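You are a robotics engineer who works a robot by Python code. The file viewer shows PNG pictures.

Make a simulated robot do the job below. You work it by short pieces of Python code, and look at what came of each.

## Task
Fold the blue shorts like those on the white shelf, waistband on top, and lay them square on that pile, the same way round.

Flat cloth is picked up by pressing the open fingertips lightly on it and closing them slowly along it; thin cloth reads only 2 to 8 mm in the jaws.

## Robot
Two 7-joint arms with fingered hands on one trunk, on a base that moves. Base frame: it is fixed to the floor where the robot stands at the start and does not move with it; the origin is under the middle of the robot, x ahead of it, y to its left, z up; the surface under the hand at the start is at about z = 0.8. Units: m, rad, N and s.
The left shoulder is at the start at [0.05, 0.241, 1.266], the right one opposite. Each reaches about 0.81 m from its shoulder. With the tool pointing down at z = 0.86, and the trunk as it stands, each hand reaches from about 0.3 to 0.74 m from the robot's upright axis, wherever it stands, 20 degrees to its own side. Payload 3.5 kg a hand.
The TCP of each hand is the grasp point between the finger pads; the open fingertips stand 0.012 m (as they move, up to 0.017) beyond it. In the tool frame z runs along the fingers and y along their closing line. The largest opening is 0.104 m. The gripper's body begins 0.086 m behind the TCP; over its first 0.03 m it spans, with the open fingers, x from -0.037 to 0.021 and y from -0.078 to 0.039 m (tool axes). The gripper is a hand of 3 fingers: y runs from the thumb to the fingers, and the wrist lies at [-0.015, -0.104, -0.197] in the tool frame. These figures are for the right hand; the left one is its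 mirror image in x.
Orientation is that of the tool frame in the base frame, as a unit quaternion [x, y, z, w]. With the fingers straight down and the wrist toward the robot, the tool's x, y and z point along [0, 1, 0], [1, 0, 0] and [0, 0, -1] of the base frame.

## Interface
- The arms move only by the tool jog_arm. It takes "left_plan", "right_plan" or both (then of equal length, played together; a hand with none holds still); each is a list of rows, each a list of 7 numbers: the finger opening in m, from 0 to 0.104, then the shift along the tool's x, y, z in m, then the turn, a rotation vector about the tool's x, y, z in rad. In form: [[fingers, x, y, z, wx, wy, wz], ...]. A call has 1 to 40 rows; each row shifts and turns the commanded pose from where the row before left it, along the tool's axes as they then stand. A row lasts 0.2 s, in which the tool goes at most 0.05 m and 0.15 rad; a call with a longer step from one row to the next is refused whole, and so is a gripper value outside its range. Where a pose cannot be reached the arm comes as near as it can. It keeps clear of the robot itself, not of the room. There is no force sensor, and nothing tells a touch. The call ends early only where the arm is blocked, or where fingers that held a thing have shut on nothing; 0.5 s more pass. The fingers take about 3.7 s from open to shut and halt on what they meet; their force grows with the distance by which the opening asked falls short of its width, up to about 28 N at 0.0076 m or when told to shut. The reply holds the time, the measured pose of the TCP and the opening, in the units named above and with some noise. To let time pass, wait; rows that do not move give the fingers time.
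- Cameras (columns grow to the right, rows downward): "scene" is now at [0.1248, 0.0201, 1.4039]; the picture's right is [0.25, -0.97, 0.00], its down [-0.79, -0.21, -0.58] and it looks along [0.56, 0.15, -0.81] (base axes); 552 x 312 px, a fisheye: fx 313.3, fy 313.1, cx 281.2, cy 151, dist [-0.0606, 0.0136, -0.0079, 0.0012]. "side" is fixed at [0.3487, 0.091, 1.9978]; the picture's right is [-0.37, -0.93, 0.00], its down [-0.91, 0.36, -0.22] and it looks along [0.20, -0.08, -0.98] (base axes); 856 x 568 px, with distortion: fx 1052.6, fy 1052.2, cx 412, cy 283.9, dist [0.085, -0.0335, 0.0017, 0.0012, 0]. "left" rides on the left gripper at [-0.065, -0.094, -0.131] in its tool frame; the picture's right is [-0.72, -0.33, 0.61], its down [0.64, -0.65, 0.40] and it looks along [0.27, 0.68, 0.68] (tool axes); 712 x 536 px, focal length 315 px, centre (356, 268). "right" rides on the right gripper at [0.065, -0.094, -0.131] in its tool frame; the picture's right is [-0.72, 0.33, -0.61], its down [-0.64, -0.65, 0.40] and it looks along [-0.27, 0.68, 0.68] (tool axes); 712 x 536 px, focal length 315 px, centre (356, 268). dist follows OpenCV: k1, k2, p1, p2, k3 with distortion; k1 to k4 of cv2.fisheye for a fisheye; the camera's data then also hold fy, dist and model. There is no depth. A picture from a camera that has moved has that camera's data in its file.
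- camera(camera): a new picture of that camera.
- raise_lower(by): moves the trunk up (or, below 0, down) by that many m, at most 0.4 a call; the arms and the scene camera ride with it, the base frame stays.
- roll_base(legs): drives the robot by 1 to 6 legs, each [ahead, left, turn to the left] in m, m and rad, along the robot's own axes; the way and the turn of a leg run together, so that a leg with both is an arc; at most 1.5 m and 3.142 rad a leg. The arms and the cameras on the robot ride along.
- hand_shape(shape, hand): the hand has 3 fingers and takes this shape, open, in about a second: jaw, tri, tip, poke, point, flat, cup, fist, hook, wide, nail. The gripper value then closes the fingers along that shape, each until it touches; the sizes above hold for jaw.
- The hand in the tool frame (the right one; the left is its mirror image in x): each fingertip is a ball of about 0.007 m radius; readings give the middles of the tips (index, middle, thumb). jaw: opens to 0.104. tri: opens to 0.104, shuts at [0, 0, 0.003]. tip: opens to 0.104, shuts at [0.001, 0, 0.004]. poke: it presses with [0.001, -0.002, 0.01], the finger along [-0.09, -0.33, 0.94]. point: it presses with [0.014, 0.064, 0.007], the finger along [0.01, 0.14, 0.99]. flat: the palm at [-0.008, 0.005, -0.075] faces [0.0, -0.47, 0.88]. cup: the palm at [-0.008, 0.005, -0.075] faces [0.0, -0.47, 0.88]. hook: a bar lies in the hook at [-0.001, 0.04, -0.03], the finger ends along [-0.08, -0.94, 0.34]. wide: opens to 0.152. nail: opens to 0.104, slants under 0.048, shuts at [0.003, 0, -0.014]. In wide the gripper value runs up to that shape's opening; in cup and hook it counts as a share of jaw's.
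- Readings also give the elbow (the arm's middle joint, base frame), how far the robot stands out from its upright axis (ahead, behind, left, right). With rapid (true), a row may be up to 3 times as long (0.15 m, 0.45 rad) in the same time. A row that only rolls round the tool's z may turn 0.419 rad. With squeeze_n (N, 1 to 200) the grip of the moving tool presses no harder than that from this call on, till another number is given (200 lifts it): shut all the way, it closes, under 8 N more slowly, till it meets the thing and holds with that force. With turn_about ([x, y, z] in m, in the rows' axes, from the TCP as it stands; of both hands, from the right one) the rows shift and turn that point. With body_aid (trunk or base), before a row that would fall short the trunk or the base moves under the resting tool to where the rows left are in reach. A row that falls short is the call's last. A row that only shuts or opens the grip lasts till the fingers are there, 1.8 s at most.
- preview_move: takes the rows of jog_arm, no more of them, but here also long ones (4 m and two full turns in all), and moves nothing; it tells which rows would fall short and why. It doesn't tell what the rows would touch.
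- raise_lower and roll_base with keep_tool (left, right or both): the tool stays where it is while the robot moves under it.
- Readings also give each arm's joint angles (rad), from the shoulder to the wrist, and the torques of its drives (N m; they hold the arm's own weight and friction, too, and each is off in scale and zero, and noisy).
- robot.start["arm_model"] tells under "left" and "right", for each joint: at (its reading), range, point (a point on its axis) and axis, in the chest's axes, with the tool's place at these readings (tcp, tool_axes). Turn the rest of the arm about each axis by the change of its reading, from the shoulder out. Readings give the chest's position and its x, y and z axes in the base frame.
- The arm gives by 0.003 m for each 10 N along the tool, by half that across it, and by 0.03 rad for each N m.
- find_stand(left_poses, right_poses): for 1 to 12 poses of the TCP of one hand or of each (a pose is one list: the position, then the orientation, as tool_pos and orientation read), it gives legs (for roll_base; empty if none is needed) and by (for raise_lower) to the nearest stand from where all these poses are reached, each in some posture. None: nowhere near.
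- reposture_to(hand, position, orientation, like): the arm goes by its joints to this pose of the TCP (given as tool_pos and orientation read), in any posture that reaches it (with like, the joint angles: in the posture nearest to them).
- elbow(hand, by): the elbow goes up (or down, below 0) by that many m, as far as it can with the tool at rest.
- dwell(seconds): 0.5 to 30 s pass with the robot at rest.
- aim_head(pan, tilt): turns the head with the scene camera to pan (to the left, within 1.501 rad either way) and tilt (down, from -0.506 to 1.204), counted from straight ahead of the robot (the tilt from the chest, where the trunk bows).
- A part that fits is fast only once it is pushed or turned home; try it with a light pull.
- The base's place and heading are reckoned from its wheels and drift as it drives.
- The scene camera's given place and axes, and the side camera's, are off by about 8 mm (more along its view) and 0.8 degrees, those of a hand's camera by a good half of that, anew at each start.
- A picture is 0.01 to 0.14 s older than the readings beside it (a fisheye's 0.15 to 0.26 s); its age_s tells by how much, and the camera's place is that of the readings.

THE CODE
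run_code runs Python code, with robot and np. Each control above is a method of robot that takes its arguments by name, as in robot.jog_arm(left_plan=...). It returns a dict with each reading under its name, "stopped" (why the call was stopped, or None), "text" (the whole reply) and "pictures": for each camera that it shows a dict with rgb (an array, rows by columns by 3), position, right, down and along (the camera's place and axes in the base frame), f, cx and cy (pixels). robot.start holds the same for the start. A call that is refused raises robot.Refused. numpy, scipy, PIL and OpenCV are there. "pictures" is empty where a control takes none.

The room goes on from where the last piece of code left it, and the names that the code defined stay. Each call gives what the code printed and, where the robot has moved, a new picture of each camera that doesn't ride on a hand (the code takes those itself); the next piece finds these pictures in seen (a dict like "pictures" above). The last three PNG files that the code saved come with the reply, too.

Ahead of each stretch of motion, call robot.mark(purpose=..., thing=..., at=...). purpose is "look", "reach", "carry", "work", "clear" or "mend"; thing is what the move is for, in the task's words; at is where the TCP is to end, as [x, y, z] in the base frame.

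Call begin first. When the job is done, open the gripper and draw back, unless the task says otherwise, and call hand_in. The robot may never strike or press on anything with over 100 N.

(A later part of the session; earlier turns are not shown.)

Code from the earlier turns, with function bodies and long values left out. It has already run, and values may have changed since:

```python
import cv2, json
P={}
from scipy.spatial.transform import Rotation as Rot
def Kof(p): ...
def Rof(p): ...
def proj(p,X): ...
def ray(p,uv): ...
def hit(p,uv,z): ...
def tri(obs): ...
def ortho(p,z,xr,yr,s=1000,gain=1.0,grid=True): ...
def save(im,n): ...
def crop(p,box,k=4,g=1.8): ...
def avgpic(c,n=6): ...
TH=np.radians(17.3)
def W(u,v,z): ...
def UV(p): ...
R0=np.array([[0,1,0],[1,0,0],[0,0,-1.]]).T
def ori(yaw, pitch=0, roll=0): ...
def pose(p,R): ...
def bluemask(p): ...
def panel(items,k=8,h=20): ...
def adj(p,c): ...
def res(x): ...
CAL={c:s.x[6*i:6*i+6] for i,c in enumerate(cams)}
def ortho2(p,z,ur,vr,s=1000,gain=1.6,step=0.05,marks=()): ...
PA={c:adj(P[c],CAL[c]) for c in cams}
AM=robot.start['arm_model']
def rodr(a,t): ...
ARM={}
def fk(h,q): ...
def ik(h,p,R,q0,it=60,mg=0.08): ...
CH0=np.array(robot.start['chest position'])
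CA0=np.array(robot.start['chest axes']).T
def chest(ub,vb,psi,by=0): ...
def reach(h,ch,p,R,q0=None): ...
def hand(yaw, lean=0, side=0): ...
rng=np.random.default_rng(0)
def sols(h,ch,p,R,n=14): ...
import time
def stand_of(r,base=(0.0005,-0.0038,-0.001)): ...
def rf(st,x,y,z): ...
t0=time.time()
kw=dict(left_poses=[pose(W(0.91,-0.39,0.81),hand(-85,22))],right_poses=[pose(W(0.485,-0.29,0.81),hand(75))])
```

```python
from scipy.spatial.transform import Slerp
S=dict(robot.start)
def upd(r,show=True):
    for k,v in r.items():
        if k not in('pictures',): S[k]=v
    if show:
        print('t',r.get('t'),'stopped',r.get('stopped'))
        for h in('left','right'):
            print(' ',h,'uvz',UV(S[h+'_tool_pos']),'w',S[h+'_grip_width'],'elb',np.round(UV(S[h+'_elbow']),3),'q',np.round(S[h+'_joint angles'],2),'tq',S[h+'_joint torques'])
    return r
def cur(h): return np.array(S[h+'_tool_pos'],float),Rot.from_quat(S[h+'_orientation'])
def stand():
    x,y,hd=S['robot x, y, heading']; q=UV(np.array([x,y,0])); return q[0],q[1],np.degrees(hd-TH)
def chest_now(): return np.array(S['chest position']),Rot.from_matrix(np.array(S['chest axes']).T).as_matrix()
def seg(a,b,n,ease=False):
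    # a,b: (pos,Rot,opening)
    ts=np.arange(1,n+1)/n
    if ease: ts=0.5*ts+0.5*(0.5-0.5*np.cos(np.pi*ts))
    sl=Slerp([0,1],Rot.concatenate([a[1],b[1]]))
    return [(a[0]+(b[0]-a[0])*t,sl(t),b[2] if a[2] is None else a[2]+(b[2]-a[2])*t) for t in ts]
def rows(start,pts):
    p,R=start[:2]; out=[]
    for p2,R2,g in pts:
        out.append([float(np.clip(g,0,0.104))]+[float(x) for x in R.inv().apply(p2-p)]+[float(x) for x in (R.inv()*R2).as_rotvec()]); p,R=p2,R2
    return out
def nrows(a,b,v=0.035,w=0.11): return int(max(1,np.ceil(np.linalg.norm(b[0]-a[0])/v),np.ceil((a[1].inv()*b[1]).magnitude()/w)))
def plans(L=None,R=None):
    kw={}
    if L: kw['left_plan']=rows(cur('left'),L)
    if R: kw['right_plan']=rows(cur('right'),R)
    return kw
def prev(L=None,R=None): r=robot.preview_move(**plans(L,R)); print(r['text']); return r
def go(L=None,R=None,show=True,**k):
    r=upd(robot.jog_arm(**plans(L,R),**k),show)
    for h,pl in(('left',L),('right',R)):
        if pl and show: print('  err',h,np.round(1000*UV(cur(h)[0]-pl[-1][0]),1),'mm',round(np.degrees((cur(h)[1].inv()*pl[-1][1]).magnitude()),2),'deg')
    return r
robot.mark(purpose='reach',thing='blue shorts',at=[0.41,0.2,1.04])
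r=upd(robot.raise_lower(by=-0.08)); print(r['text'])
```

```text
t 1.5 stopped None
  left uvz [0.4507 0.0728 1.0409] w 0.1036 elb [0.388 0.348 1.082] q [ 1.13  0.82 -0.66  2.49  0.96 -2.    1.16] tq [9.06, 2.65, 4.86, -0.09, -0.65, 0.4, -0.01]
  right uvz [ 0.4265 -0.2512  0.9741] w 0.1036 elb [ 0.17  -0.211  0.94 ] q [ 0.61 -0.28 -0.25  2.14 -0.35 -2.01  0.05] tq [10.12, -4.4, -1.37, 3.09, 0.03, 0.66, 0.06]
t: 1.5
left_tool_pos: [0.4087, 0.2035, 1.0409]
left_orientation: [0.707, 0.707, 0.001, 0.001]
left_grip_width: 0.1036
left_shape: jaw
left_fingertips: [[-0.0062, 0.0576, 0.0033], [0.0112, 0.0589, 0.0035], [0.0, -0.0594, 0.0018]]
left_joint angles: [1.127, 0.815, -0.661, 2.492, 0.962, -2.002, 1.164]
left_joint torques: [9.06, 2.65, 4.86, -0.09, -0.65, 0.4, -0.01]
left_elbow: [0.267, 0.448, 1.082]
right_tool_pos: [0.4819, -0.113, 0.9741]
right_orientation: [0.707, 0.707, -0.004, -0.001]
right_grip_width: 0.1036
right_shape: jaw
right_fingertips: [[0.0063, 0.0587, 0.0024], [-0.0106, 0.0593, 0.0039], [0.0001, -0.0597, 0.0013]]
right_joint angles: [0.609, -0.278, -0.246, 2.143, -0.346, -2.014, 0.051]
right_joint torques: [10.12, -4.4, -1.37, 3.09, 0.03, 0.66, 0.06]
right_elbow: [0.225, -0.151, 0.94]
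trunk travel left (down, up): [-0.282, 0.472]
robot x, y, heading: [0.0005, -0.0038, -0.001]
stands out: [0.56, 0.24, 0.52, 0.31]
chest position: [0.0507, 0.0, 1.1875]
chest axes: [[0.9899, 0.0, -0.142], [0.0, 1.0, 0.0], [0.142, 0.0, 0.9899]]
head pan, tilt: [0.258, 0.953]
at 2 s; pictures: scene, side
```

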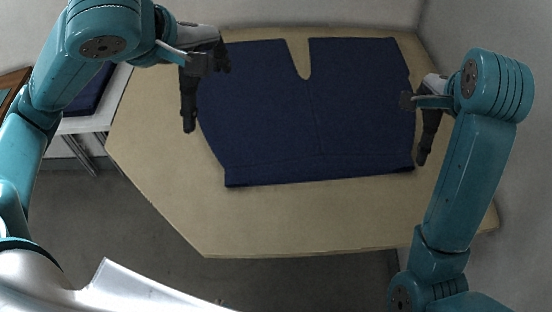

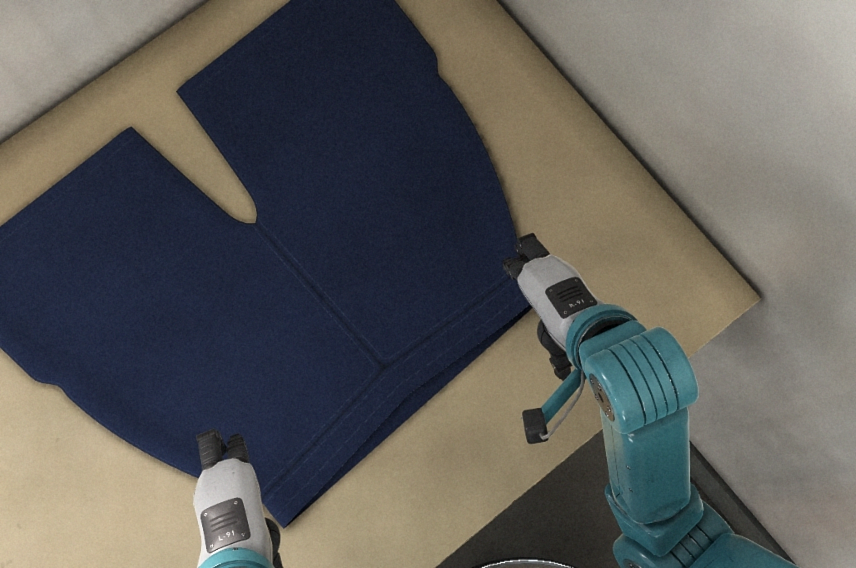

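```python
sc=seen['scene']; print({a:b for a,b in sc.items() if a!='rgb'})
save(crop(sc,(180,260,270,312),10,1.8),'a.png')
print(tri([(P['scene'],(222,284.5)),(sc,(217,298.5))]))
CH1,CA1=chest_now()
def chest(ub,vb,psi,by=0):
    Rz=Rot.from_euler('z',TH+np.radians(psi)).as_matrix()
    return W(ub,vb,0)+Rz@(CH1+[0.26*-by,0,by]),Rz@CA1@Rot.from_euler('y',-by*0.74).as_matrix()
for st in [(0.16,-0.10,-48),(0.16,-0.10,-53),(0.16,-0.08,-55),(0.17,-0.11,-45),(0.15,-0.11,-50)]:
  ch=chest(*st); print('---',st)
  for yaw,lean in ((-90,25),(-80,20),(-80,10)):
    s_=sols('left',ch,W(0.91,-0.39,0.81),hand(yaw,lean),4)
    if s_: b=max(s_,key=lambda t:t[0]); print(' L',yaw,lean,np.round(b[1],2),np.round(b[2][3],2))
  for yaw,lean in ((60,0),(75,0),(90,0)):
    s_=[t for t in sols('right',ch,W(0.485,-0.29,0.81),hand(yaw,lean),10) if t[2][3][1]>-0.42]
    if s_: b=max(s_,key=lambda t:t[0]); print(' R',yaw,lean,np.round(b[1],2),np.round(b[2][3],2),np.round(b[2][5],2))
```

```text
{'position': array([0.1515, 0.02  , 1.3227]), 'right': array([ 0.2546, -0.967 ,  0.0001]), 'down': array([-0.7875, -0.2074, -0.5804]), 'along': array([ 0.5613,  0.1477, -0.8143]), 'f': 313.3, 'cx': 281.2, 'cy': 151.0, 'fy': 313.1, 'dist': array([-0.0606,  0.0136, -0.0079,  0.0012]), 'model': 'fisheye', 'age_s': 0.238}
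(array([0.178 , 0.1071, 0.9877]), [array([6.4, 2.3]), array([-7.9, -2.9])])
--- (0.16, -0.1, -48)
 L -90 25 [ 1.29  0.51 -1.28  0.56  1.55 -0.56 -1.  ] [ 0.65 -0.1   1.08]
 L -80 20 [ 1.39  0.47 -1.6   0.5   1.73 -0.51 -0.74] [ 0.65 -0.11  1.09]
 R 60 0 [ 0.67 -0.09 -0.86  1.52  0.87 -1.52 -0.87] [ 0.18 -0.41  0.94] [ 0.45 -0.39  1.01]
 R 75 0 [ 0.76 -0.13 -0.88  1.37  1.   -1.59 -1.11] [ 0.2  -0.41  0.95] [ 0.47 -0.39  1.01]
 R 90 0 [ 0.87 -0.17 -0.94  1.21  1.13 -1.65 -1.35] [ 0.22 -0.42  0.98] [ 0.5  -0.39  1.01]
--- (0.16, -0.1, -53)
 L -90 25 [ 1.01  0.61 -0.64  0.8   1.03 -0.74 -0.92] [ 0.65 -0.09  1.04]
 L -80 20 [ 0.96  0.35  0.02  0.77  0.47 -0.94 -0.93] [ 0.61 -0.13  1.01]
 L -80 10 [ 1.21  0.44 -0.32  0.35  0.93 -0.88 -1.02] [ 0.64 -0.14  1.07]
 R 60 0 [ 0.65 -0.22 -0.82  1.42  0.8  -1.56 -0.97] [ 0.17 -0.38  0.94] [ 0.45 -0.39  1.01]
 R 75 0 [ 0.82 -0.21 -0.95  1.25  1.04 -1.56 -1.16] [ 0.2  -0.4   0.97] [ 0.47 -0.39  1.01]
 R 90 0 [ 0.85 -0.32 -0.88  1.06  1.02 -1.7  -1.46] [ 0.22 -0.39  0.98] [ 0.5  -0.39  1.01]
--- (0.16, -0.08, -55)
 L -90 25 [ 1.06  0.63 -0.76  0.76  1.11 -0.69 -0.89] [ 0.65 -0.08  1.05]
 L -80 20 [ 1.41  0.69 -1.71  0.72  1.64 -0.45 -0.5 ] [ 0.67 -0.1   1.11]
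 R 60 0 [ 0.87 -0.11 -1.07  1.34  1.1  -1.37 -0.89] [ 0.17 -0.41  0.97] [ 0.45 -0.39  1.01]
 R 75 0 [ 0.82 -0.26 -0.87  1.17  0.99 -1.61 -1.25] [ 0.2  -0.38  0.97] [ 0.47 -0.39  1.01]
 R 90 0 [ 1.1  -0.24 -1.26  0.97  1.47 -1.48 -1.45] [ 0.22 -0.42  1.03] [ 0.5  -0.39  1.01]
--- (0.17, -0.11, -45)
 L -90 25 [ 1.27  0.47 -1.24  0.61  1.45 -0.57 -0.95] [ 0.65 -0.09  1.07]
 L -80 20 [ 1.29  0.42 -1.2   0.55  1.32 -0.62 -0.7 ] [ 0.65 -0.11  1.08]
 R 60 0 [ 0.56 -0.08 -0.77  1.64  0.78 -1.59 -0.87] [ 0.18 -0.4   0.92] [ 0.45 -0.39  1.01]
 R 75 0 [ 0.63 -0.13 -0.75  1.5   0.87 -1.69 -1.11] [ 0.2  -0.4   0.93] [ 0.47 -0.39  1.01]
 R 90 0 [ 0.71 -0.18 -0.77  1.35  0.94 -1.79 -1.34] [ 0.23 -0.4   0.95] [ 0.5  -0.39  1.01]
--- (0.15, -0.11, -50)
 L -90 25 [ 1.23  0.59 -1.15  0.63  1.46 -0.59 -1.  ] [ 0.65 -0.1   1.07]
 L -80 20 [ 1.15  0.49 -0.7   0.58  1.01 -0.73 -0.81] [ 0.63 -0.12  1.06]
 R 60 0 [ 0.7  -0.16 -0.89  1.44  0.86 -1.5  -0.89] [ 0.17 -0.4   0.94] [ 0.45 -0.39  1.01]
 R 75 0 [ 0.78 -0.21 -0.9   1.28  0.99 -1.57 -1.14] [ 0.2  -0.41  0.96] [ 0.47 -0.39  1.01]
 R 90 0 [ 0.82 -0.32 -0.83  1.09  0.97 -1.71 -1.43] [ 0.22 -0.39  0.98] [ 0.5  -0.39  1.01]
at 2 s; pictures: a.png
```

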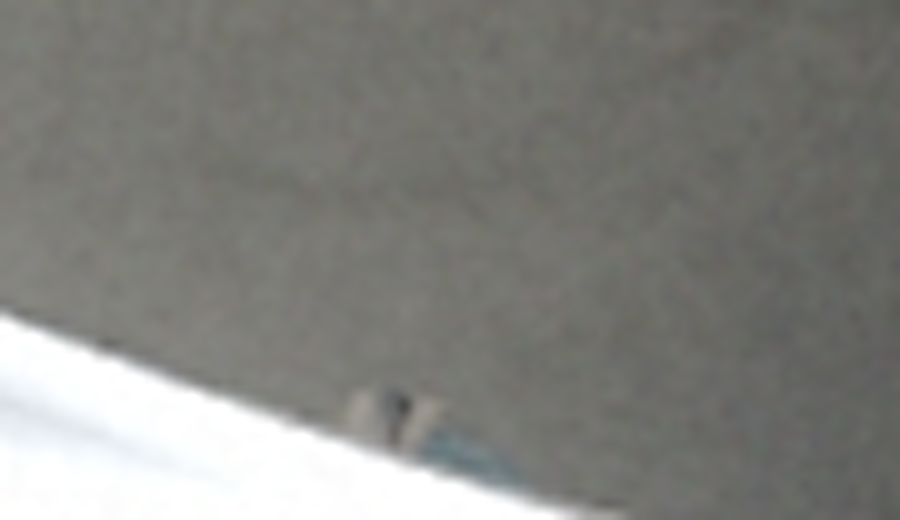

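```python
ST1=(0.16,-0.10,-50)
def to_now(st,p,R):
    # a pose planned for stand st, carried to the present stand
    now=stand(); Rz=Rot.from_euler('z',np.radians(now[2]-st[2]))
    return W(now[0],now[1],0)+Rz.apply(p-W(st[0],st[1],0)),Rz*R
pL,RL=to_now(ST1,W(0.885,-0.36,0.89),hand(-85,22))
pR,RR=to_now(ST1,W(0.42,-0.27,0.89),hand(75,0))
print(pL,pR)
a=cur('left')+(None,); b=(pL,RL,0.05); c=cur('right')+(None,); d=(pR,RR,0.05)
n=max(nrows(a,b),nrows(c,d,w=0.115)); print(n)
Lp=seg(a,b,n,True);Rp=seg(c,d,n+0,True)
print(np.abs(np.array(rows(cur('right'),Rp))[:,4:]).max())
def simul(h,pts,ch=None,q=None):
    ch=ch or chest_now(); q=np.array(S[h+'_joint angles']) if q is None else q
    for i,(p,R,g) in enumerate(pts):
        q,e,P_=reach(h,ch,p,R,q)
        if i%3==0 or i==len(pts)-1 or e>1e-3: print(h,i,'%.3f'%e,np.round(q,2),'elb',np.round(P_[3],2),'wr',np.round(P_[5],2))
    return q
simul('left',Lp);simul('right',Rp)
prev(Lp,Rp)
```

```text
[0.6661 0.3838 0.89  ] [0.2979 0.0858 0.89  ]
19
0.14742363823037963
left 0 0.008 [ 1.16  0.85 -0.71  2.43  0.97 -1.93  1.12] elb [0.39 0.36 1.09] wr [0.37 0.12 1.24]
left 1 0.002 [ 1.13  0.89 -0.71  2.43  0.94 -1.87  1.07] elb [0.38 0.37 1.09] wr [0.38 0.12 1.23]
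left 3 0.000 [ 1.08  0.95 -0.72  2.37  0.9  -1.74  0.94] elb [0.37 0.38 1.09] wr [0.4  0.13 1.21]
left 6 0.000 [ 1.03  1.   -0.75  2.19  0.85 -1.53  0.68] elb [0.36 0.39 1.09] wr [0.45 0.15 1.19]
left 9 0.000 [ 1.01  0.99 -0.79  1.96  0.84 -1.31  0.39] elb [0.36 0.39 1.08] wr [0.51 0.17 1.15]
left 12 0.000 [ 1.04  0.94 -0.83  1.69  0.87 -1.13  0.08] elb [0.36 0.38 1.08] wr [0.56 0.19 1.12]
left 15 0.000 [ 1.08  0.86 -0.86  1.42  0.94 -0.99 -0.22] elb [0.38 0.36 1.07] wr [0.61 0.2  1.1 ]
left 18 0.000 [ 1.12  0.79 -0.88  1.2   1.02 -0.9  -0.46] elb [0.39 0.34 1.07] wr [0.64 0.21 1.08]
right 0 0.014 [ 0.54 -0.32 -0.23  2.16 -0.35 -1.93 -0.04] elb [ 0.16 -0.19  0.93] wr [ 0.32 -0.23  1.16]
right 1 0.014 [ 0.52 -0.32 -0.23  2.18 -0.3  -1.93 -0.09] elb [ 0.15 -0.19  0.93] wr [ 0.31 -0.23  1.15]
right 2 0.014 [ 0.49 -0.32 -0.24  2.2  -0.25 -1.93 -0.14] elb [ 0.14 -0.19  0.93] wr [ 0.31 -0.23  1.15]
right 3 0.015 [ 0.47 -0.32 -0.25  2.21 -0.19 -1.93 -0.2 ] elb [ 0.14 -0.19  0.92] wr [ 0.3  -0.23  1.15]
right 4 0.016 [ 0.44 -0.32 -0.25  2.23 -0.12 -1.93 -0.27] elb [ 0.13 -0.19  0.92] wr [ 0.3  -0.23  1.14]
right 5 0.017 [ 0.41 -0.32 -0.26  2.23 -0.04 -1.93 -0.35] elb [ 0.12 -0.18  0.92] wr [ 0.3  -0.23  1.13]
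right 6 0.019 [ 0.39 -0.32 -0.27  2.23  0.03 -1.93 -0.43] elb [ 0.12 -0.18  0.92] wr [ 0.3  -0.22  1.13]
right 7 0.022 [ 0.36 -0.32 -0.29  2.22  0.1  -1.93 -0.51] elb [ 0.11 -0.18  0.91] wr [ 0.3  -0.22  1.12]
right 8 0.025 [ 0.35 -0.32 -0.31  2.2   0.17 -1.93 -0.59] elb [ 0.11 -0.18  0.91] wr [ 0.3  -0.21  1.11]
right 9 0.029 [ 0.33 -0.32 -0.33  2.17  0.24 -1.93 -0.67] elb [ 0.1  -0.17  0.91] wr [ 0.3 -0.2  1.1]
right 10 0.033 [ 0.32 -0.32 -0.36  2.13  0.3  -1.93 -0.75] elb [ 0.1  -0.17  0.91] wr [ 0.31 -0.19  1.1 ]
right 11 0.037 [ 0.33 -0.32 -0.4   2.08  0.35 -1.93 -0.82] elb [ 0.1  -0.17  0.91] wr [ 0.32 -0.18  1.09]
right 12 0.041 [ 0.34 -0.32 -0.44  2.02  0.41 -1.93 -0.88] elb [ 0.1  -0.17  0.91] wr [ 0.33 -0.16  1.08]
right 13 0.044 [ 0.36 -0.32 -0.48  1.96  0.46 -1.93 -0.93] elb [ 0.11 -0.17  0.91] wr [ 0.34 -0.15  1.08]
right 15 0.000 [ 0.59 -0.1  -0.69  1.93  0.88 -1.92 -0.75] elb [ 0.15 -0.25  0.93] wr [ 0.35 -0.14  1.1 ]
right 18 0.000 [ 0.63 -0.15 -0.77  1.82  0.95 -1.93 -0.9 ] elb [ 0.16 -0.24  0.93] wr [ 0.36 -0.1   1.09]
right hand would fall short: row 2 (row 2: the arm would meet the robot's body; short by 0.005 m and 0.035 rad; another posture of the arm reaches the last pose; with body_aid the robot looks for a place from which the rows are in reach)
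left fingertips at the last pose, as now bent (base frame): [[0.711, 0.347, 0.883], [0.721, 0.36, 0.888], [0.618, 0.419, 0.886]]
right fingertips at the last pose, as now bent (base frame): [[0.26, 0.13, 0.886], [0.274, 0.141, 0.885], [0.332, 0.038, 0.887]]
at 2 s; pictures: scene, side
```

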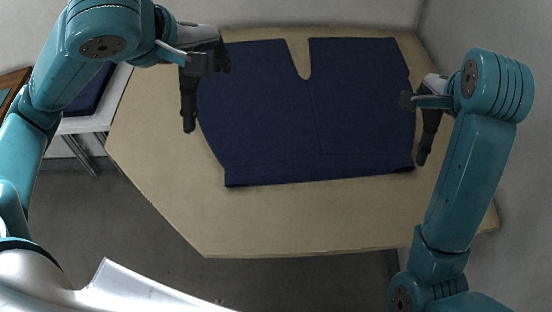

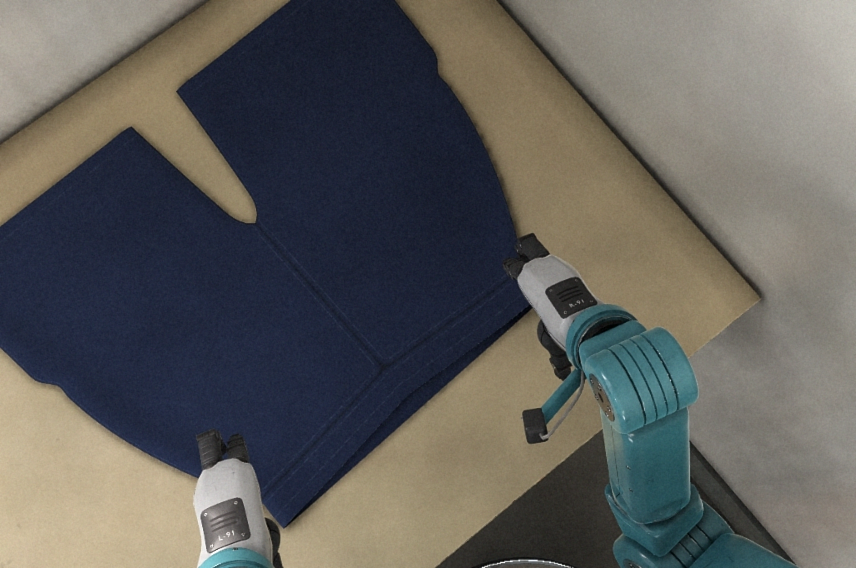

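```python
def spline(keys,n,ease=True):
    # smooth path through key poses (pos,Rot,opening), sampled evenly by length
    from scipy.interpolate import PchipInterpolator, CubicSpline
    from scipy.spatial.transform import RotationSpline
    d=[0]
    for a,b in zip(keys[:-1],keys[1:]): d.append(d[-1]+max(np.linalg.norm(b[0]-a[0])/0.05,(a[1].inv()*b[1]).magnitude()/0.15,1e-3))
    d=np.array(d)/d[-1]
    ts=np.arange(1,n+1)/n
    if ease: ts=0.6*ts+0.4*(0.5-0.5*np.cos(np.pi*ts))
    ps=PchipInterpolator(d,np.array([k[0] for k in keys]))(ts)
    Rs=Slerp(d,Rot.concatenate([k[1] for k in keys]))(np.clip(ts,0,1))
    gs=[keys[1][2] if k[2] is None else k[2] for k in keys]
    g=np.interp(ts,d,gs)
    return [(ps[i],Rs[i],g[i]) for i in range(n)]
def mx(h,pts):
    r=np.array(rows(cur(h),pts)); return np.linalg.norm(r[:,1:4],axis=1).max().round(3),np.linalg.norm(r[:,4:],axis=1).max().round(3)
for st in [(0.16,-0.10,-50),(0.165,-0.10,-46),(0.165,-0.075,-52)]:
  for yaw,side in ((75,0),(60,0),(75,10)):
    via=(np.array([0.46,-0.04,0.90]),hand(-17.3+50,0,12),0.05)
    d=to_now(st,W(0.475,-0.29,0.875),hand(yaw,0,side))+(0.05,)
    e=to_now(st,W(0.485,-0.29,0.81),hand(yaw,0,side))+(0.05,)
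    f=to_now(st,W(0.485,-0.23,0.91),hand(yaw,0,side))+(0.05,)
    Rp=spline([c,via,d],21)+seg(d,e,3)+seg(e,f,4)
    print(st,yaw,side,mx('right',Rp)); print('   ',robot.preview_move(**plans(R=Rp))['text'].split('\n')[0])
```

```text
(0.16, -0.1, -50) 75 0 (np.float64(0.029), np.float64(0.13))
    every row is in reach
(0.16, -0.1, -50) 60 0 (np.float64(0.029), np.float64(0.115))
    every row is in reach
(0.16, -0.1, -50) 75 10 (np.float64(0.029), np.float64(0.129))
    every row is in reach
(0.165, -0.1, -46) 75 0 (np.float64(0.029), np.float64(0.126))
    every row is in reach
(0.165, -0.1, -46) 60 0 (np.float64(0.029), np.float64(0.11))
    every row is in reach
(0.165, -0.1, -46) 75 10 (np.float64(0.029), np.float64(0.125))
    every row is in reach
(0.165, -0.075, -52) 75 0 (np.float64(0.029), np.float64(0.132))
    every row is in reach
(0.165, -0.075, -52) 60 0 (np.float64(0.029), np.float64(0.117))
    every row is in reach
(0.165, -0.075, -52) 75 10 (np.float64(0.029), np.float64(0.131))
    every row is in reach
at 2 s; pictures: scene, side
```

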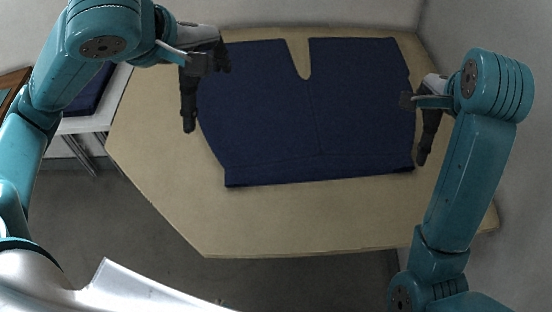

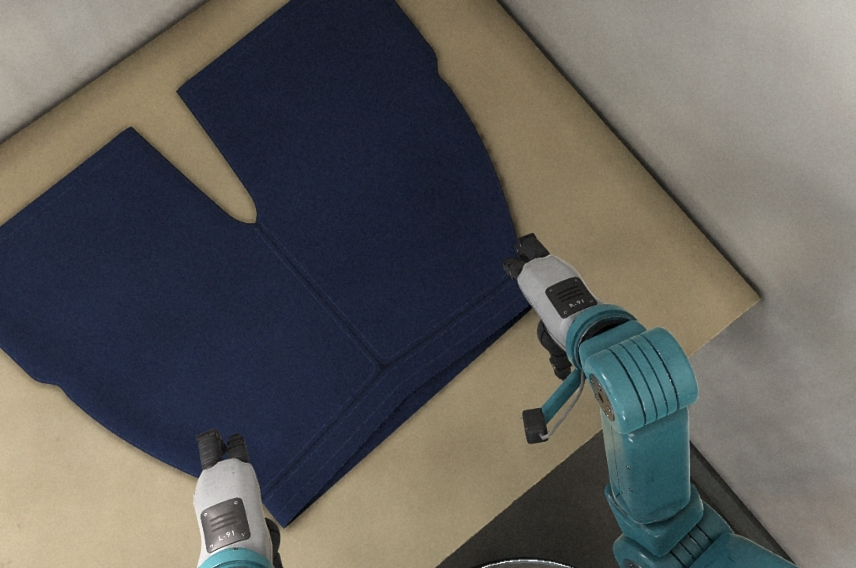

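```python
via=(np.array([0.46,-0.04,0.90]),hand(-17.3+50,0,12),0.06)
d=to_now(ST1,W(0.455,-0.275,0.875),hand(75,0,0))+(0.05,)
Rp=spline([c,via,d],21)
Lp=spline([a,b],21)
r=prev(Lp,Rp)
if 'every row' in r['text']:
    robot.mark(purpose='reach',thing='blue shorts',at=list(map(float,d[0])))
    r=go(Lp,Rp); print(r['text'])
def pic(c,n=3):
    return adj(avgpic(c,n),CAL[c])
pl,pr=pic('left'),pic('right')
save(crop(pl,(0,0,712,536),1.5,1.6),'a.png');save(crop(pr,(0,0,712,536),1.5,1.6),'b.png')
```

```text
every row is in reach
left fingertips at the last pose, as now bent (base frame): [[0.711, 0.347, 0.883], [0.721, 0.36, 0.888], [0.618, 0.419, 0.886]]
right fingertips at the last pose, as now bent (base frame): [[0.287, 0.154, 0.871], [0.3, 0.164, 0.87], [0.358, 0.061, 0.872]]
t 6.2 stopped None
  left uvz [0.75   0.1684 0.8888] w 0.0499 elb [0.389 0.341 1.075] q [ 1.13  0.8  -0.91  1.2   1.03 -0.89 -0.45] tq [12.65, 4.32, 6.19, 2.91, -0.14, 0.67, 0.1]
  right uvz [0.3425 0.0083 0.8747] w 0.0502 elb [ 0.219 -0.29   0.983] q [ 0.94 -0.01 -1.07  1.63  1.24 -1.55 -0.83] tq [11.54, -4.58, 3.89, 3.4, 0.5, 0.27, 0.02]
  err left [-0.1  0.  -1.2] mm 0.04 deg
  err right [ 0.3  0.3 -0.3] mm 0.28 deg
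t: 6.2
left_tool_pos: [0.666, 0.3838, 0.8888]
left_orientation: [0.871, 0.453, 0.169, -0.088]
left_grip_width: 0.0499
left_shape: jaw
left_fingertips: [[-0.0062, 0.0319, 0.004], [0.0107, 0.0317, 0.0037], [0.0001, -0.0334, 0.0031]]
left_joint angles: [1.133, 0.799, -0.908, 1.204, 1.031, -0.892, -0.45]
left_joint torques: [12.65, 4.32, 6.19, 2.91, -0.14, 0.67, 0.1]
left_elbow: [0.27, 0.441, 1.075]
right_tool_pos: [0.3245, 0.1098, 0.8747]
right_orientation: [-0.302, 0.953, -0.001, -0.001]
right_grip_width: 0.0502
right_shape: jaw
right_fingertips: [[0.006, 0.0318, 0.0039], [-0.0108, 0.0329, 0.0038], [0.0009, -0.0335, 0.0027]]
right_joint angles: [0.935, -0.012, -1.068, 1.628, 1.243, -1.553, -0.831]
right_joint torques: [11.54, -4.58, 3.89, 3.4, 0.5, 0.27, 0.02]
right_elbow: [0.295, -0.212, 0.983]
left joints allow a turn about the tool's z of: [0.698, -2.269]
right joints allow a turn about the tool's z of: [1.571, -1.396]
trunk travel left (down, up): [-0.282, 0.472]
robot x, y, heading: [0.0005, -0.0038, -0.001]
stands out: [0.72, 0.24, 0.51, 0.3]
chest position: [0.0514, -0.0001, 1.1875]
chest axes: [[0.9898, 0.0, -0.1427], [0.0, 1.0, 0.0001], [0.1427, -0.0001, 0.9898]]
head pan, tilt: [0.258, 0.953]
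at 6 s; pictures: scene, side, a.png, b.png
```

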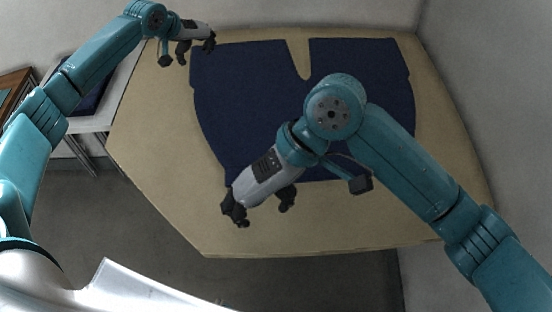

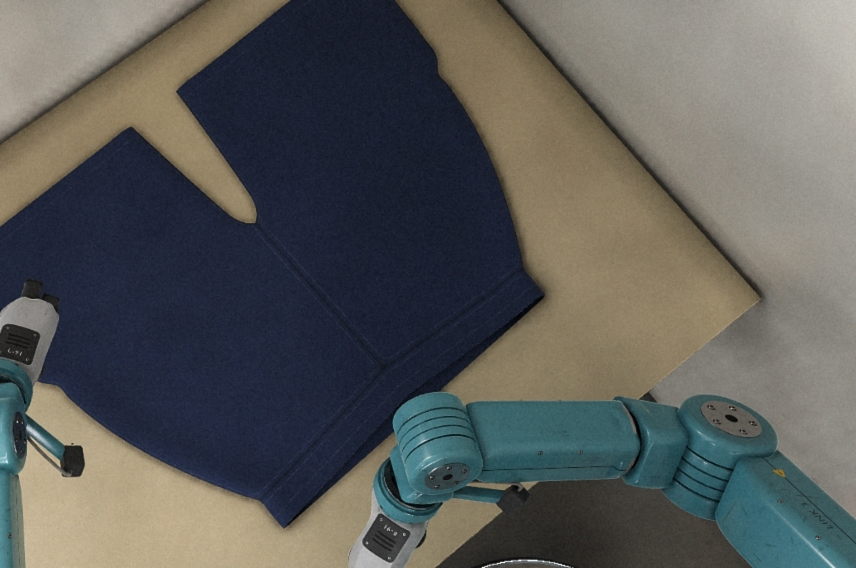

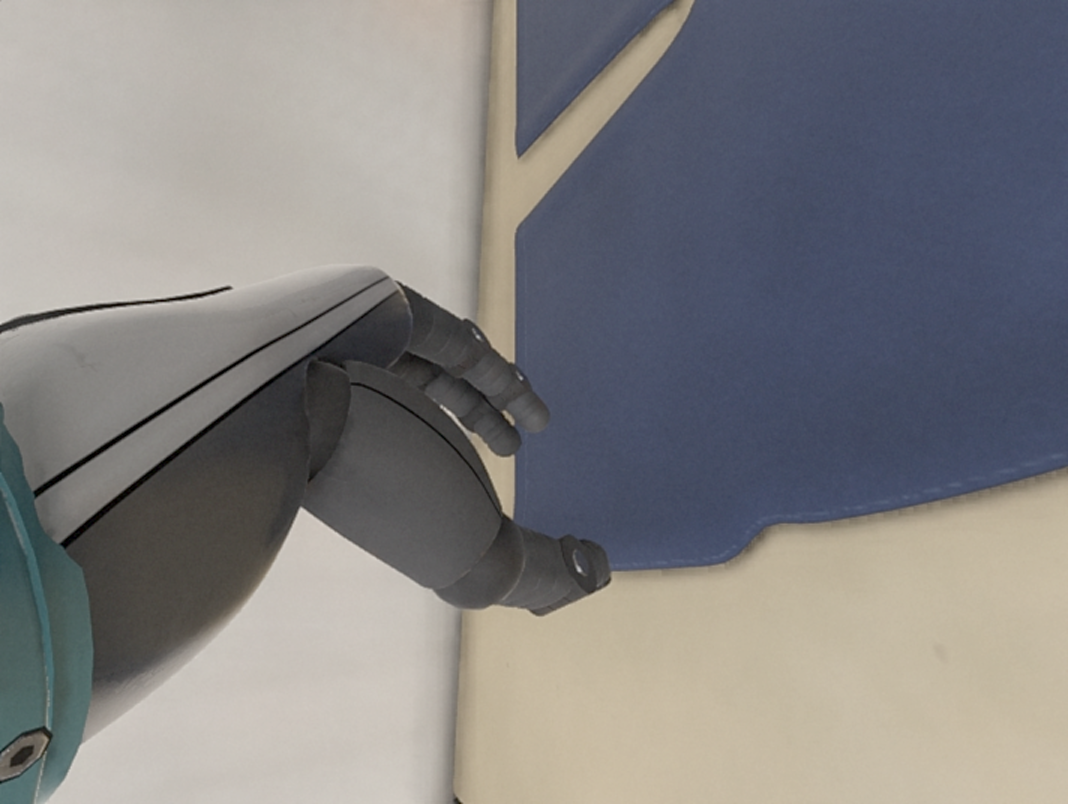

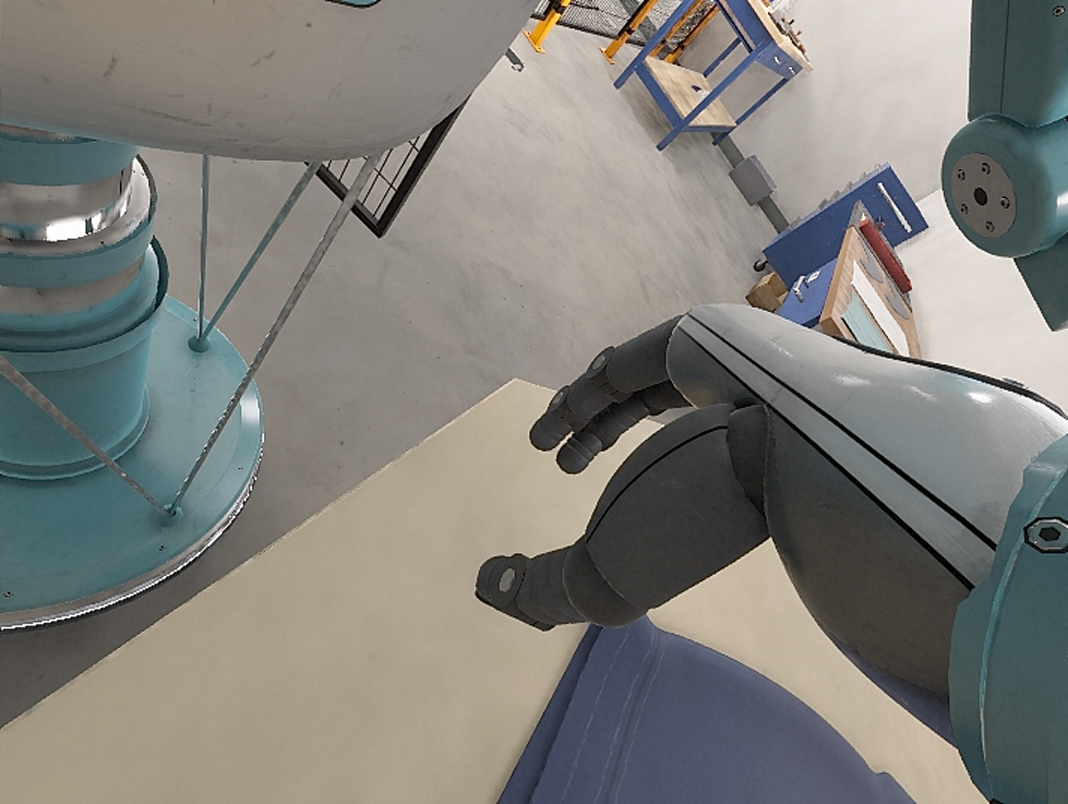

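```python
print(pr['position'])
def along(p,uv,zs):
    for z in zs:
        X=hit(p,np.array(uv)/1.5,z)[0]; print('   z',z,np.round(X[:2],3),'r %.3f'%np.hypot(*X[:2]))
for nm,uv,zs in [('rim a',(0,622),(0.1,0.2,0.3,0.4)),('rim b',(180,565),(0.1,0.2,0.3,0.4)),('rim c',(262,430),(0.1,0.2,0.3,0.4)),('foot',(172,514),(0.2,0.3,0.4)),('foot2',(198,345),(0.2,0.3,0.4)),
   ('strut top',(375,158),(0.7,0.8,0.85,0.9,0.95)),('strut2',(0,362),(0.5,0.6,0.7,0.8)),('torso low',(280,160),(0.75,0.8,0.85,0.9,0.95)),('torso low L',(0,122),(0.75,0.8,0.85,0.9,0.95)),('torso side',(470,95),(0.8,0.85,0.9,0.95)),('col',(140,150),(0.7,0.8,0.85,0.9))]:
    print(nm); along(pr,uv,zs)
print(hit(PA['side'],(525,560),0.2),hit(PA['side'],(525,560),0.3),hit(PA['side'],(525,560),0.4))
# clearance circles drawn on the picture
im=crop(pr,(0,0,712,536),1.5,1.6).copy()
for r_,z,col in ((0.10,0.8,(255,0,0)),(0.14,0.8,(255,255,0)),(0.24,0.25,(0,255,0))):
    t=np.linspace(0,2*np.pi,120); uv=proj(pr,np.c_[r_*np.cos(t),r_*np.sin(t),np.full(120,z)])*1.5
    for q in uv:
        if np.isfinite(q).all() and abs(q).max()<3000: cv2.circle(im,(int(q[0]),int(q[1])),2,col,-1)
save(im,'a.png')
```

```text
[ 0.3246 -0.0071  1.0093]
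rim a
   z 0.1 [ 0.199 -0.084] r 0.216
   z 0.2 [ 0.213 -0.076] r 0.226
   z 0.3 [ 0.226 -0.067] r 0.236
   z 0.4 [ 0.24  -0.059] r 0.247
rim b
   z 0.1 [0.204 0.097] r 0.226
   z 0.2 [0.217 0.086] r 0.234
   z 0.3 [0.231 0.074] r 0.242
   z 0.4 [0.244 0.063] r 0.252
rim c
   z 0.1 [0.018 0.263] r 0.264
   z 0.2 [0.052 0.233] r 0.239
   z 0.3 [0.086 0.204] r 0.221
   z 0.4 [0.119 0.174] r 0.211
foot
   z 0.2 [0.147 0.093] r 0.174
   z 0.3 [0.169 0.081] r 0.187
   z 0.4 [0.191 0.068] r 0.203
foot2
   z 0.2 [-0.11   0.184] r 0.215
   z 0.3 [-0.057  0.161] r 0.170
   z 0.4 [-0.003  0.137] r 0.137
strut top
   z 0.7 [-0.032  0.256] r 0.258
   z 0.8 [0.084 0.171] r 0.191
   z 0.85 [0.141 0.129] r 0.191
   z 0.9 [0.199 0.086] r 0.217
   z 0.95 [0.256 0.043] r 0.260
strut2
   z 0.5 [ 0.054 -0.022] r 0.058
   z 0.6 [ 0.107 -0.019] r 0.109
   z 0.7 [ 0.16  -0.016] r 0.161
   z 0.8 [ 0.213 -0.013] r 0.214
torso low
   z 0.75 [0.047 0.135] r 0.143
   z 0.8 [0.101 0.107] r 0.147
   z 0.85 [0.154 0.08 ] r 0.174
   z 0.9 [0.208 0.053] r 0.214
   z 0.95 [0.261 0.025] r 0.262
torso low L
   z 0.75 [0.056 0.004] r 0.057
   z 0.8 [0.108 0.002] r 0.108
   z 0.85 [ 0.16 -0.  ] r 0.160
   z 0.9 [ 0.212 -0.003] r 0.212
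   z 0.95 [ 0.263 -0.005] r 0.263
torso side
   z 0.8 [-0.019  0.302] r 0.303
   z 0.85 [0.063 0.228] r 0.237
   z 0.9 [0.145 0.155] r 0.212
   z 0.95 [0.227 0.081] r 0.241
col
   z 0.7 [0.008 0.069] r 0.069
   z 0.8 [0.111 0.044] r 0.119
   z 0.85 [0.162 0.032] r 0.165
   z 0.9 [0.213 0.02 ] r 0.214
[[ 0.2247 -0.0885  0.2   ]] [[ 0.2316 -0.0786  0.3   ]] [[ 0.2385 -0.0688  0.4   ]]
at 6 s; pictures: a.png
```

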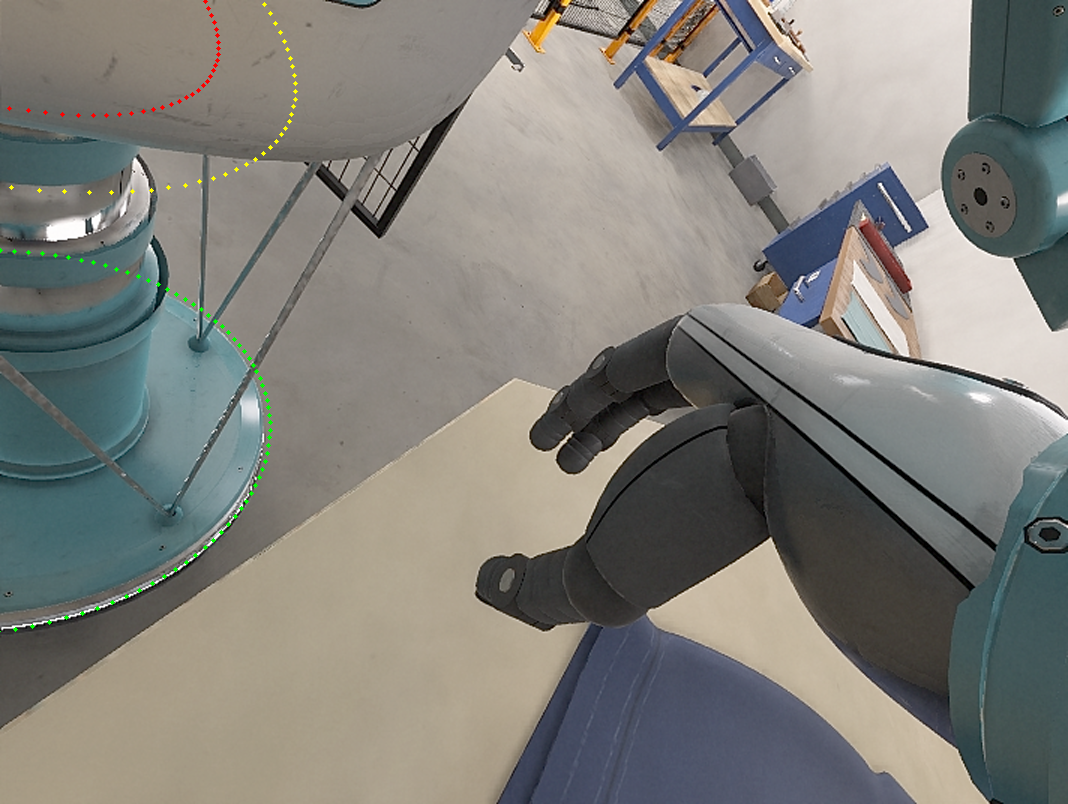

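```python
sc=pic('scene',6)
save(crop(sc,(170,260,270,312),12,1.0),'a.png')
save(crop(pr,(100,30,360,260),5,1.6),'b.png')
def plane_hit(p,uv1,uv2,q,uv):
    n=np.cross(ray(p,uv1)[0],ray(p,uv2)[0]); d=ray(q,uv)[0]
    t=(p['position']-q['position'])@n/(d@n); return q['position']+t*d
for nm,l in (('beige',((172,514),(375,158))),('teal',((198,345),(315,165)))):
    l=np.array(l)/1.5
    print(nm,plane_hit(pr,l[0],l[1],sc,(218,301)),plane_hit(pr,l[0],l[1],PA['scene'],(222,287)))
```

```text
beige [0.1703 0.1105 0.9465] [0.1651 0.1173 1.0027]
teal [0.1685 0.1042 0.9734] [0.1637 0.1146 1.014 ]
at 6 s; pictures: a.png, b.png
```

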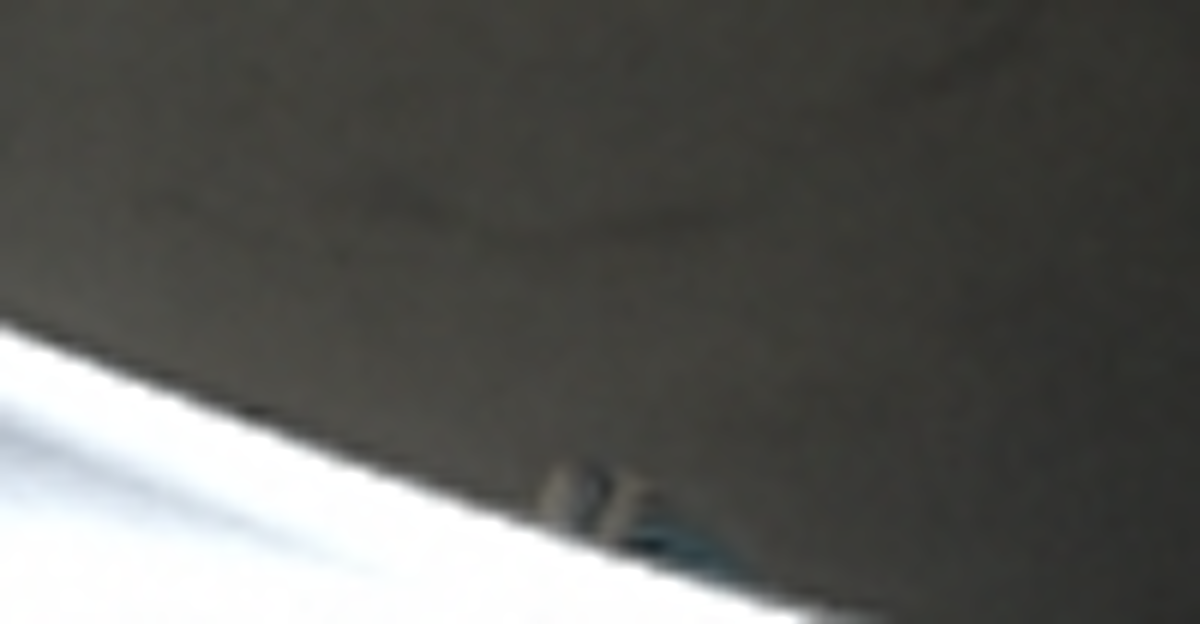

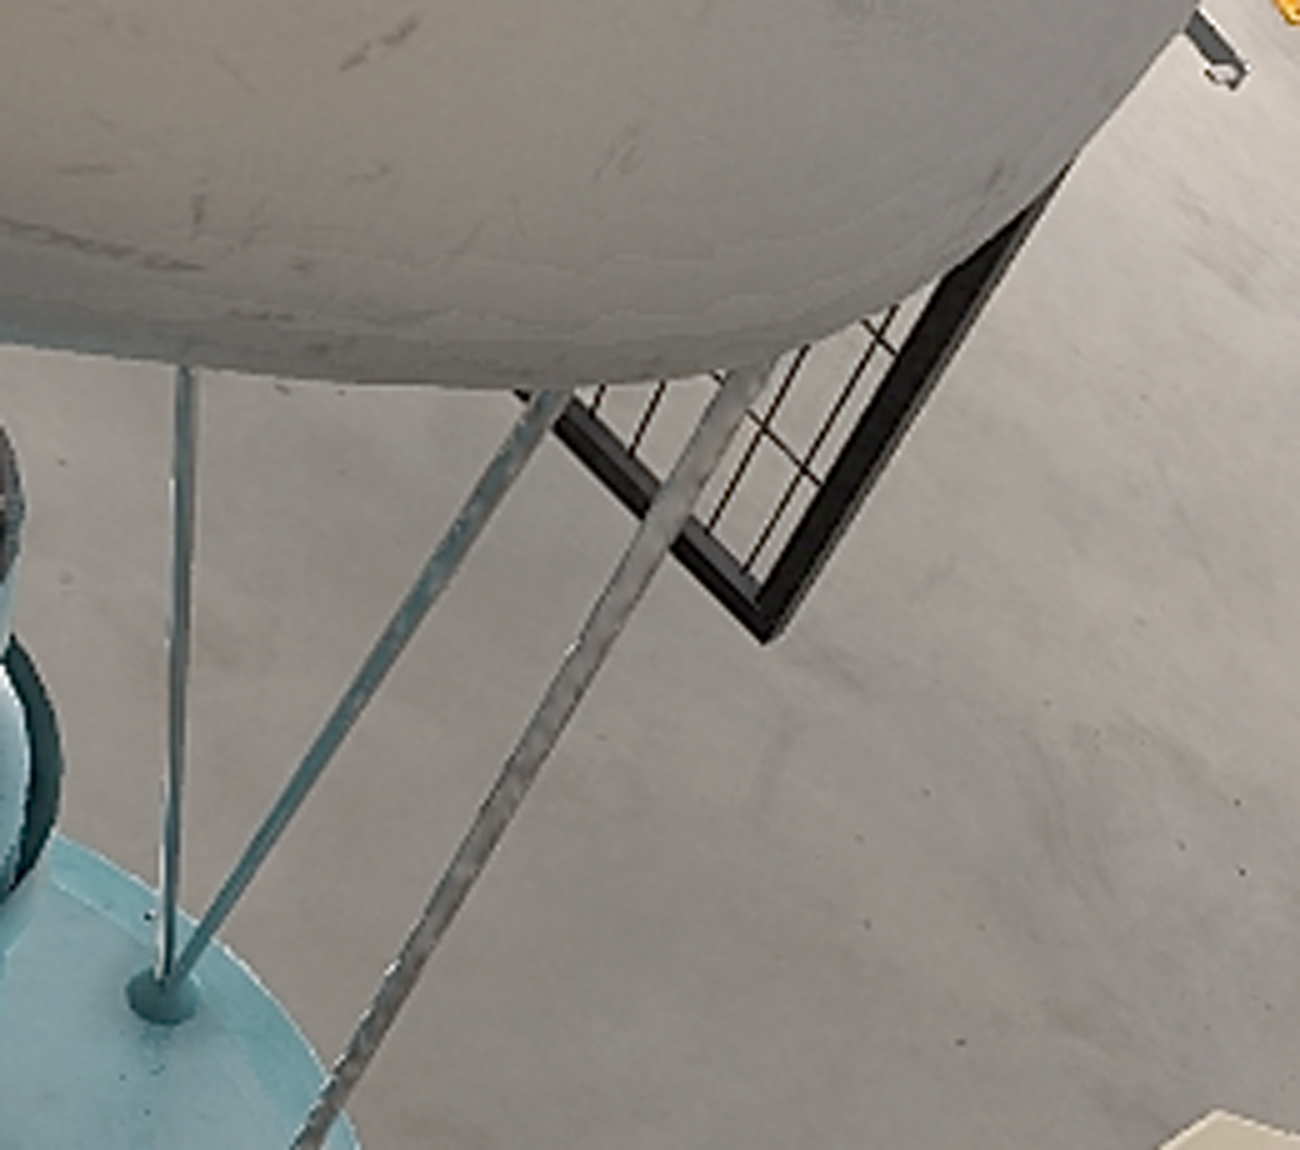

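```python
save(crop(sc,(360,220,460,312),8,1.6),'a.png')
print('floor/wall',UV(hit(sc,[(398,255),(402,300)],0.0)),UV(hit(sc,[(398,255),(402,300)],0.1)))
print('side floor line',UV(hit(PA['side'],[(690,440),(790,560)],0.0)),UV(hit(PA['side'],[(690,440),(790,560)],0.1)))
for st in [(0.16,-0.10,-50),(0.17,-0.075,-52),(0.175,-0.08,-48)]:
  ch=chest(*st); print('---',st)
  q,e,pts=reach('left',ch,W(0.91,-0.39,0.81),hand(-85,22),np.array(S['left_joint angles'])); print(' L %.3f'%e,np.round(q,2),np.round(pts[3],2))
  for yaw in (60,75):
    q,e,pts=reach('right',ch,W(0.485,-0.29,0.81),hand(yaw),np.array(S['right_joint angles'])); print(' R own',yaw,np.round(q,2),np.round(pts[3],3))
    s_=sorted(sols('right',ch,W(0.485,-0.29,0.81),hand(yaw),25),key=lambda t:-t[2][3][1])
    for t in s_[:12:4]: print('    ',np.round(t[1],2),np.round(t[2][3],3))
```

```text
floor/wall [[ 0.4741 -0.5629  0.    ]
 [ 0.2568 -0.5479  0.    ]] [[ 0.4494 -0.5224  0.1   ]
 [ 0.2483 -0.5086  0.1   ]]
side floor line [[ 0.1397 -0.5479  0.    ]
 [-0.1304 -0.5413  0.    ]] [[ 0.1508 -0.5215  0.1   ]
 [-0.1058 -0.5152  0.1   ]]
--- (0.16, -0.1, -50)
 L 0.000 [ 1.17  0.53 -0.91  0.64  1.17 -0.68 -0.83] [ 0.65 -0.1   1.06]
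 R own 60 [ 0.84 -0.02 -1.09  1.48  1.07 -1.35 -0.77] [ 0.175 -0.445  0.963]
     [ 0.5  -0.32 -0.6   1.48  0.57 -1.71 -1.11] [ 0.183 -0.33   0.929]
     [ 0.5  -0.32 -0.6   1.48  0.57 -1.71 -1.11] [ 0.183 -0.33   0.93 ]
     [ 0.58 -0.22 -0.73  1.48  0.72 -1.62 -0.99] [ 0.177 -0.365  0.931]
 R own 75 [ 0.91 -0.08 -1.1   1.33  1.21 -1.43 -1.06] [ 0.198 -0.444  0.979]
     [ 0.62 -0.32 -0.64  1.33  0.71 -1.76 -1.29] [ 0.203 -0.352  0.946]
     [ 0.62 -0.32 -0.64  1.33  0.71 -1.76 -1.29] [ 0.203 -0.352  0.946]
     [ 0.68 -0.25 -0.75  1.33  0.84 -1.69 -1.21] [ 0.199 -0.376  0.949]
--- (0.17, -0.075, -52)
 L 0.000 [ 1.16  0.54 -0.91  0.66  1.12 -0.68 -0.75] [ 0.66 -0.09  1.06]
 R own 60 [ 0.86 -0.   -1.07  1.46  1.11 -1.36 -0.84] [ 0.172 -0.427  0.966]
     [ 0.52 -0.32 -0.55  1.46  0.58 -1.74 -1.17] [ 0.188 -0.31   0.932]
     [ 0.52 -0.32 -0.56  1.46  0.58 -1.74 -1.17] [ 0.188 -0.311  0.932]
     [ 0.56 -0.26 -0.63  1.46  0.67 -1.69 -1.1 ] [ 0.183 -0.329  0.932]
 R own 75 [ 0.93 -0.06 -1.09  1.3   1.25 -1.45 -1.12] [ 0.195 -0.426  0.983]
     [ 0.64 -0.32 -0.6   1.3   0.7  -1.8  -1.35] [ 0.206 -0.332  0.948]
     [ 0.66 -0.29 -0.65  1.3   0.77 -1.77 -1.32] [ 0.204 -0.342  0.949]
     [ 0.72 -0.22 -0.75  1.3   0.89 -1.7  -1.26] [ 0.2   -0.364  0.953]
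--- (0.175, -0.08, -48)
 L 0.000 [ 1.22  0.4  -0.92  0.53  1.14 -0.67 -0.84] [ 0.65 -0.1   1.06]
 R own 60 [ 0.82  0.09 -1.05  1.58  1.09 -1.36 -0.77] [ 0.176 -0.444  0.958]
     [ 0.43 -0.32 -0.47  1.58  0.5  -1.8  -1.19] [ 0.194 -0.3    0.922]
     [ 0.43 -0.32 -0.47  1.58  0.5  -1.8  -1.19] [ 0.194 -0.3    0.922]
     [ 0.48 -0.25 -0.55  1.58  0.6  -1.75 -1.11] [ 0.188 -0.321  0.92 ]
 R own 75 [ 0.89  0.03 -1.07  1.43  1.23 -1.45 -1.04] [ 0.199 -0.444  0.972]
     [ 0.54 -0.32 -0.49  1.43  0.6  -1.88 -1.37] [ 0.213 -0.32   0.935]
     [ 0.6  -0.24 -0.6   1.43  0.74 -1.81 -1.28] [ 0.206 -0.346  0.935]
     [ 0.66 -0.16 -0.71  1.43  0.87 -1.73 -1.2 ] [ 0.202 -0.372  0.939]
at 6 s; pictures: a.png
```

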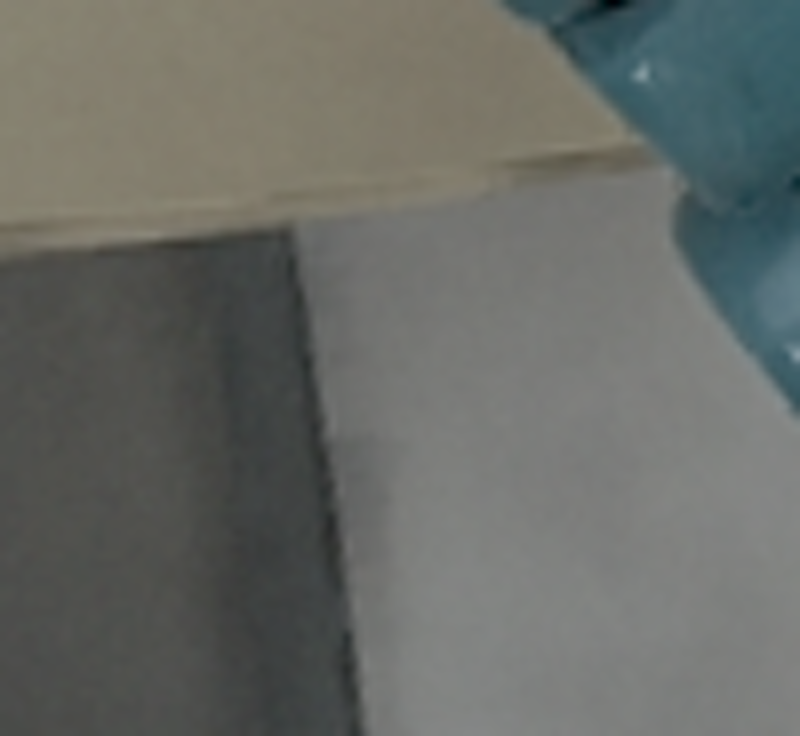

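```python
def leg_to(st):
    now=stand(); d=W(st[0]-now[0],st[1]-now[1],0); hd=S['robot x, y, heading'][2]
    t=np.radians(st[2]-now[2]); a=hd+t/2
    k=1 if abs(t)<1e-6 else (t/2)/np.sin(t/2)
    return [float(k*(d[0]*np.cos(a)+d[1]*np.sin(a))),float(k*(-d[0]*np.sin(a)+d[1]*np.cos(a))),float(t)]
robot.mark(purpose='reach',thing='blue shorts',at=list(map(float,W(0.47,-0.26,0.875))))
upd(robot.elbow(hand='right',by=-0.02))
lg=leg_to((0.08,-0.05,-52)); print(lg)
r=upd(robot.roll_base(legs=[lg])); print(stand(),r['text'].split('\n')[0])
pl,pr=pic('left'),pic('right')
save(crop(pl,(0,0,712,536),1.5,1.6),'a.png');save(crop(pr,(0,0,712,536),1.5,1.6),'b.png')
```

```text
t 7.0 stopped None
  left uvz [0.7497 0.1686 0.8883] w 0.0499 elb [0.389 0.341 1.075] q [ 1.13  0.8  -0.91  1.21  1.03 -0.89 -0.45] tq [13.06, 3.99, 6.23, 2.66, -0.09, 0.51, 0.04]
  right uvz [0.3427 0.0081 0.8746] w 0.0499 elb [ 0.203 -0.264  0.963] q [ 0.82 -0.08 -0.93  1.63  1.11 -1.69 -0.89] tq [10.85, -6.19, 2.39, 4.32, 0.4, 0.17, 0.04]
[0.09405105292412264, 0.007998515865301937, -0.6046292504420324]
t 9.3 stopped None
  left uvz [ 0.7944 -0.3303  0.8882] w 0.0499 elb [0.594 0.016 1.075] q [ 1.13  0.8  -0.91  1.2   1.03 -0.89 -0.45] tq [12.95, 4.24, 6.29, 2.96, -0.09, 0.61, 0.01]
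  right uvz [ 0.3674 -0.2327  0.8742] w 0.0499 elb [ 0.098 -0.378  0.963] q [ 0.82 -0.08 -0.94  1.63  1.11 -1.69 -0.89] tq [11.17, -5.68, 2.52, 4.3, 0.46, 0.26, 0.02]
(np.float64(0.08434623907927422), np.float64(-0.04428591145253667), np.float64(-51.73476348736248)) t: 9.3
at 9 s; pictures: scene, side, a.png, b.png
```

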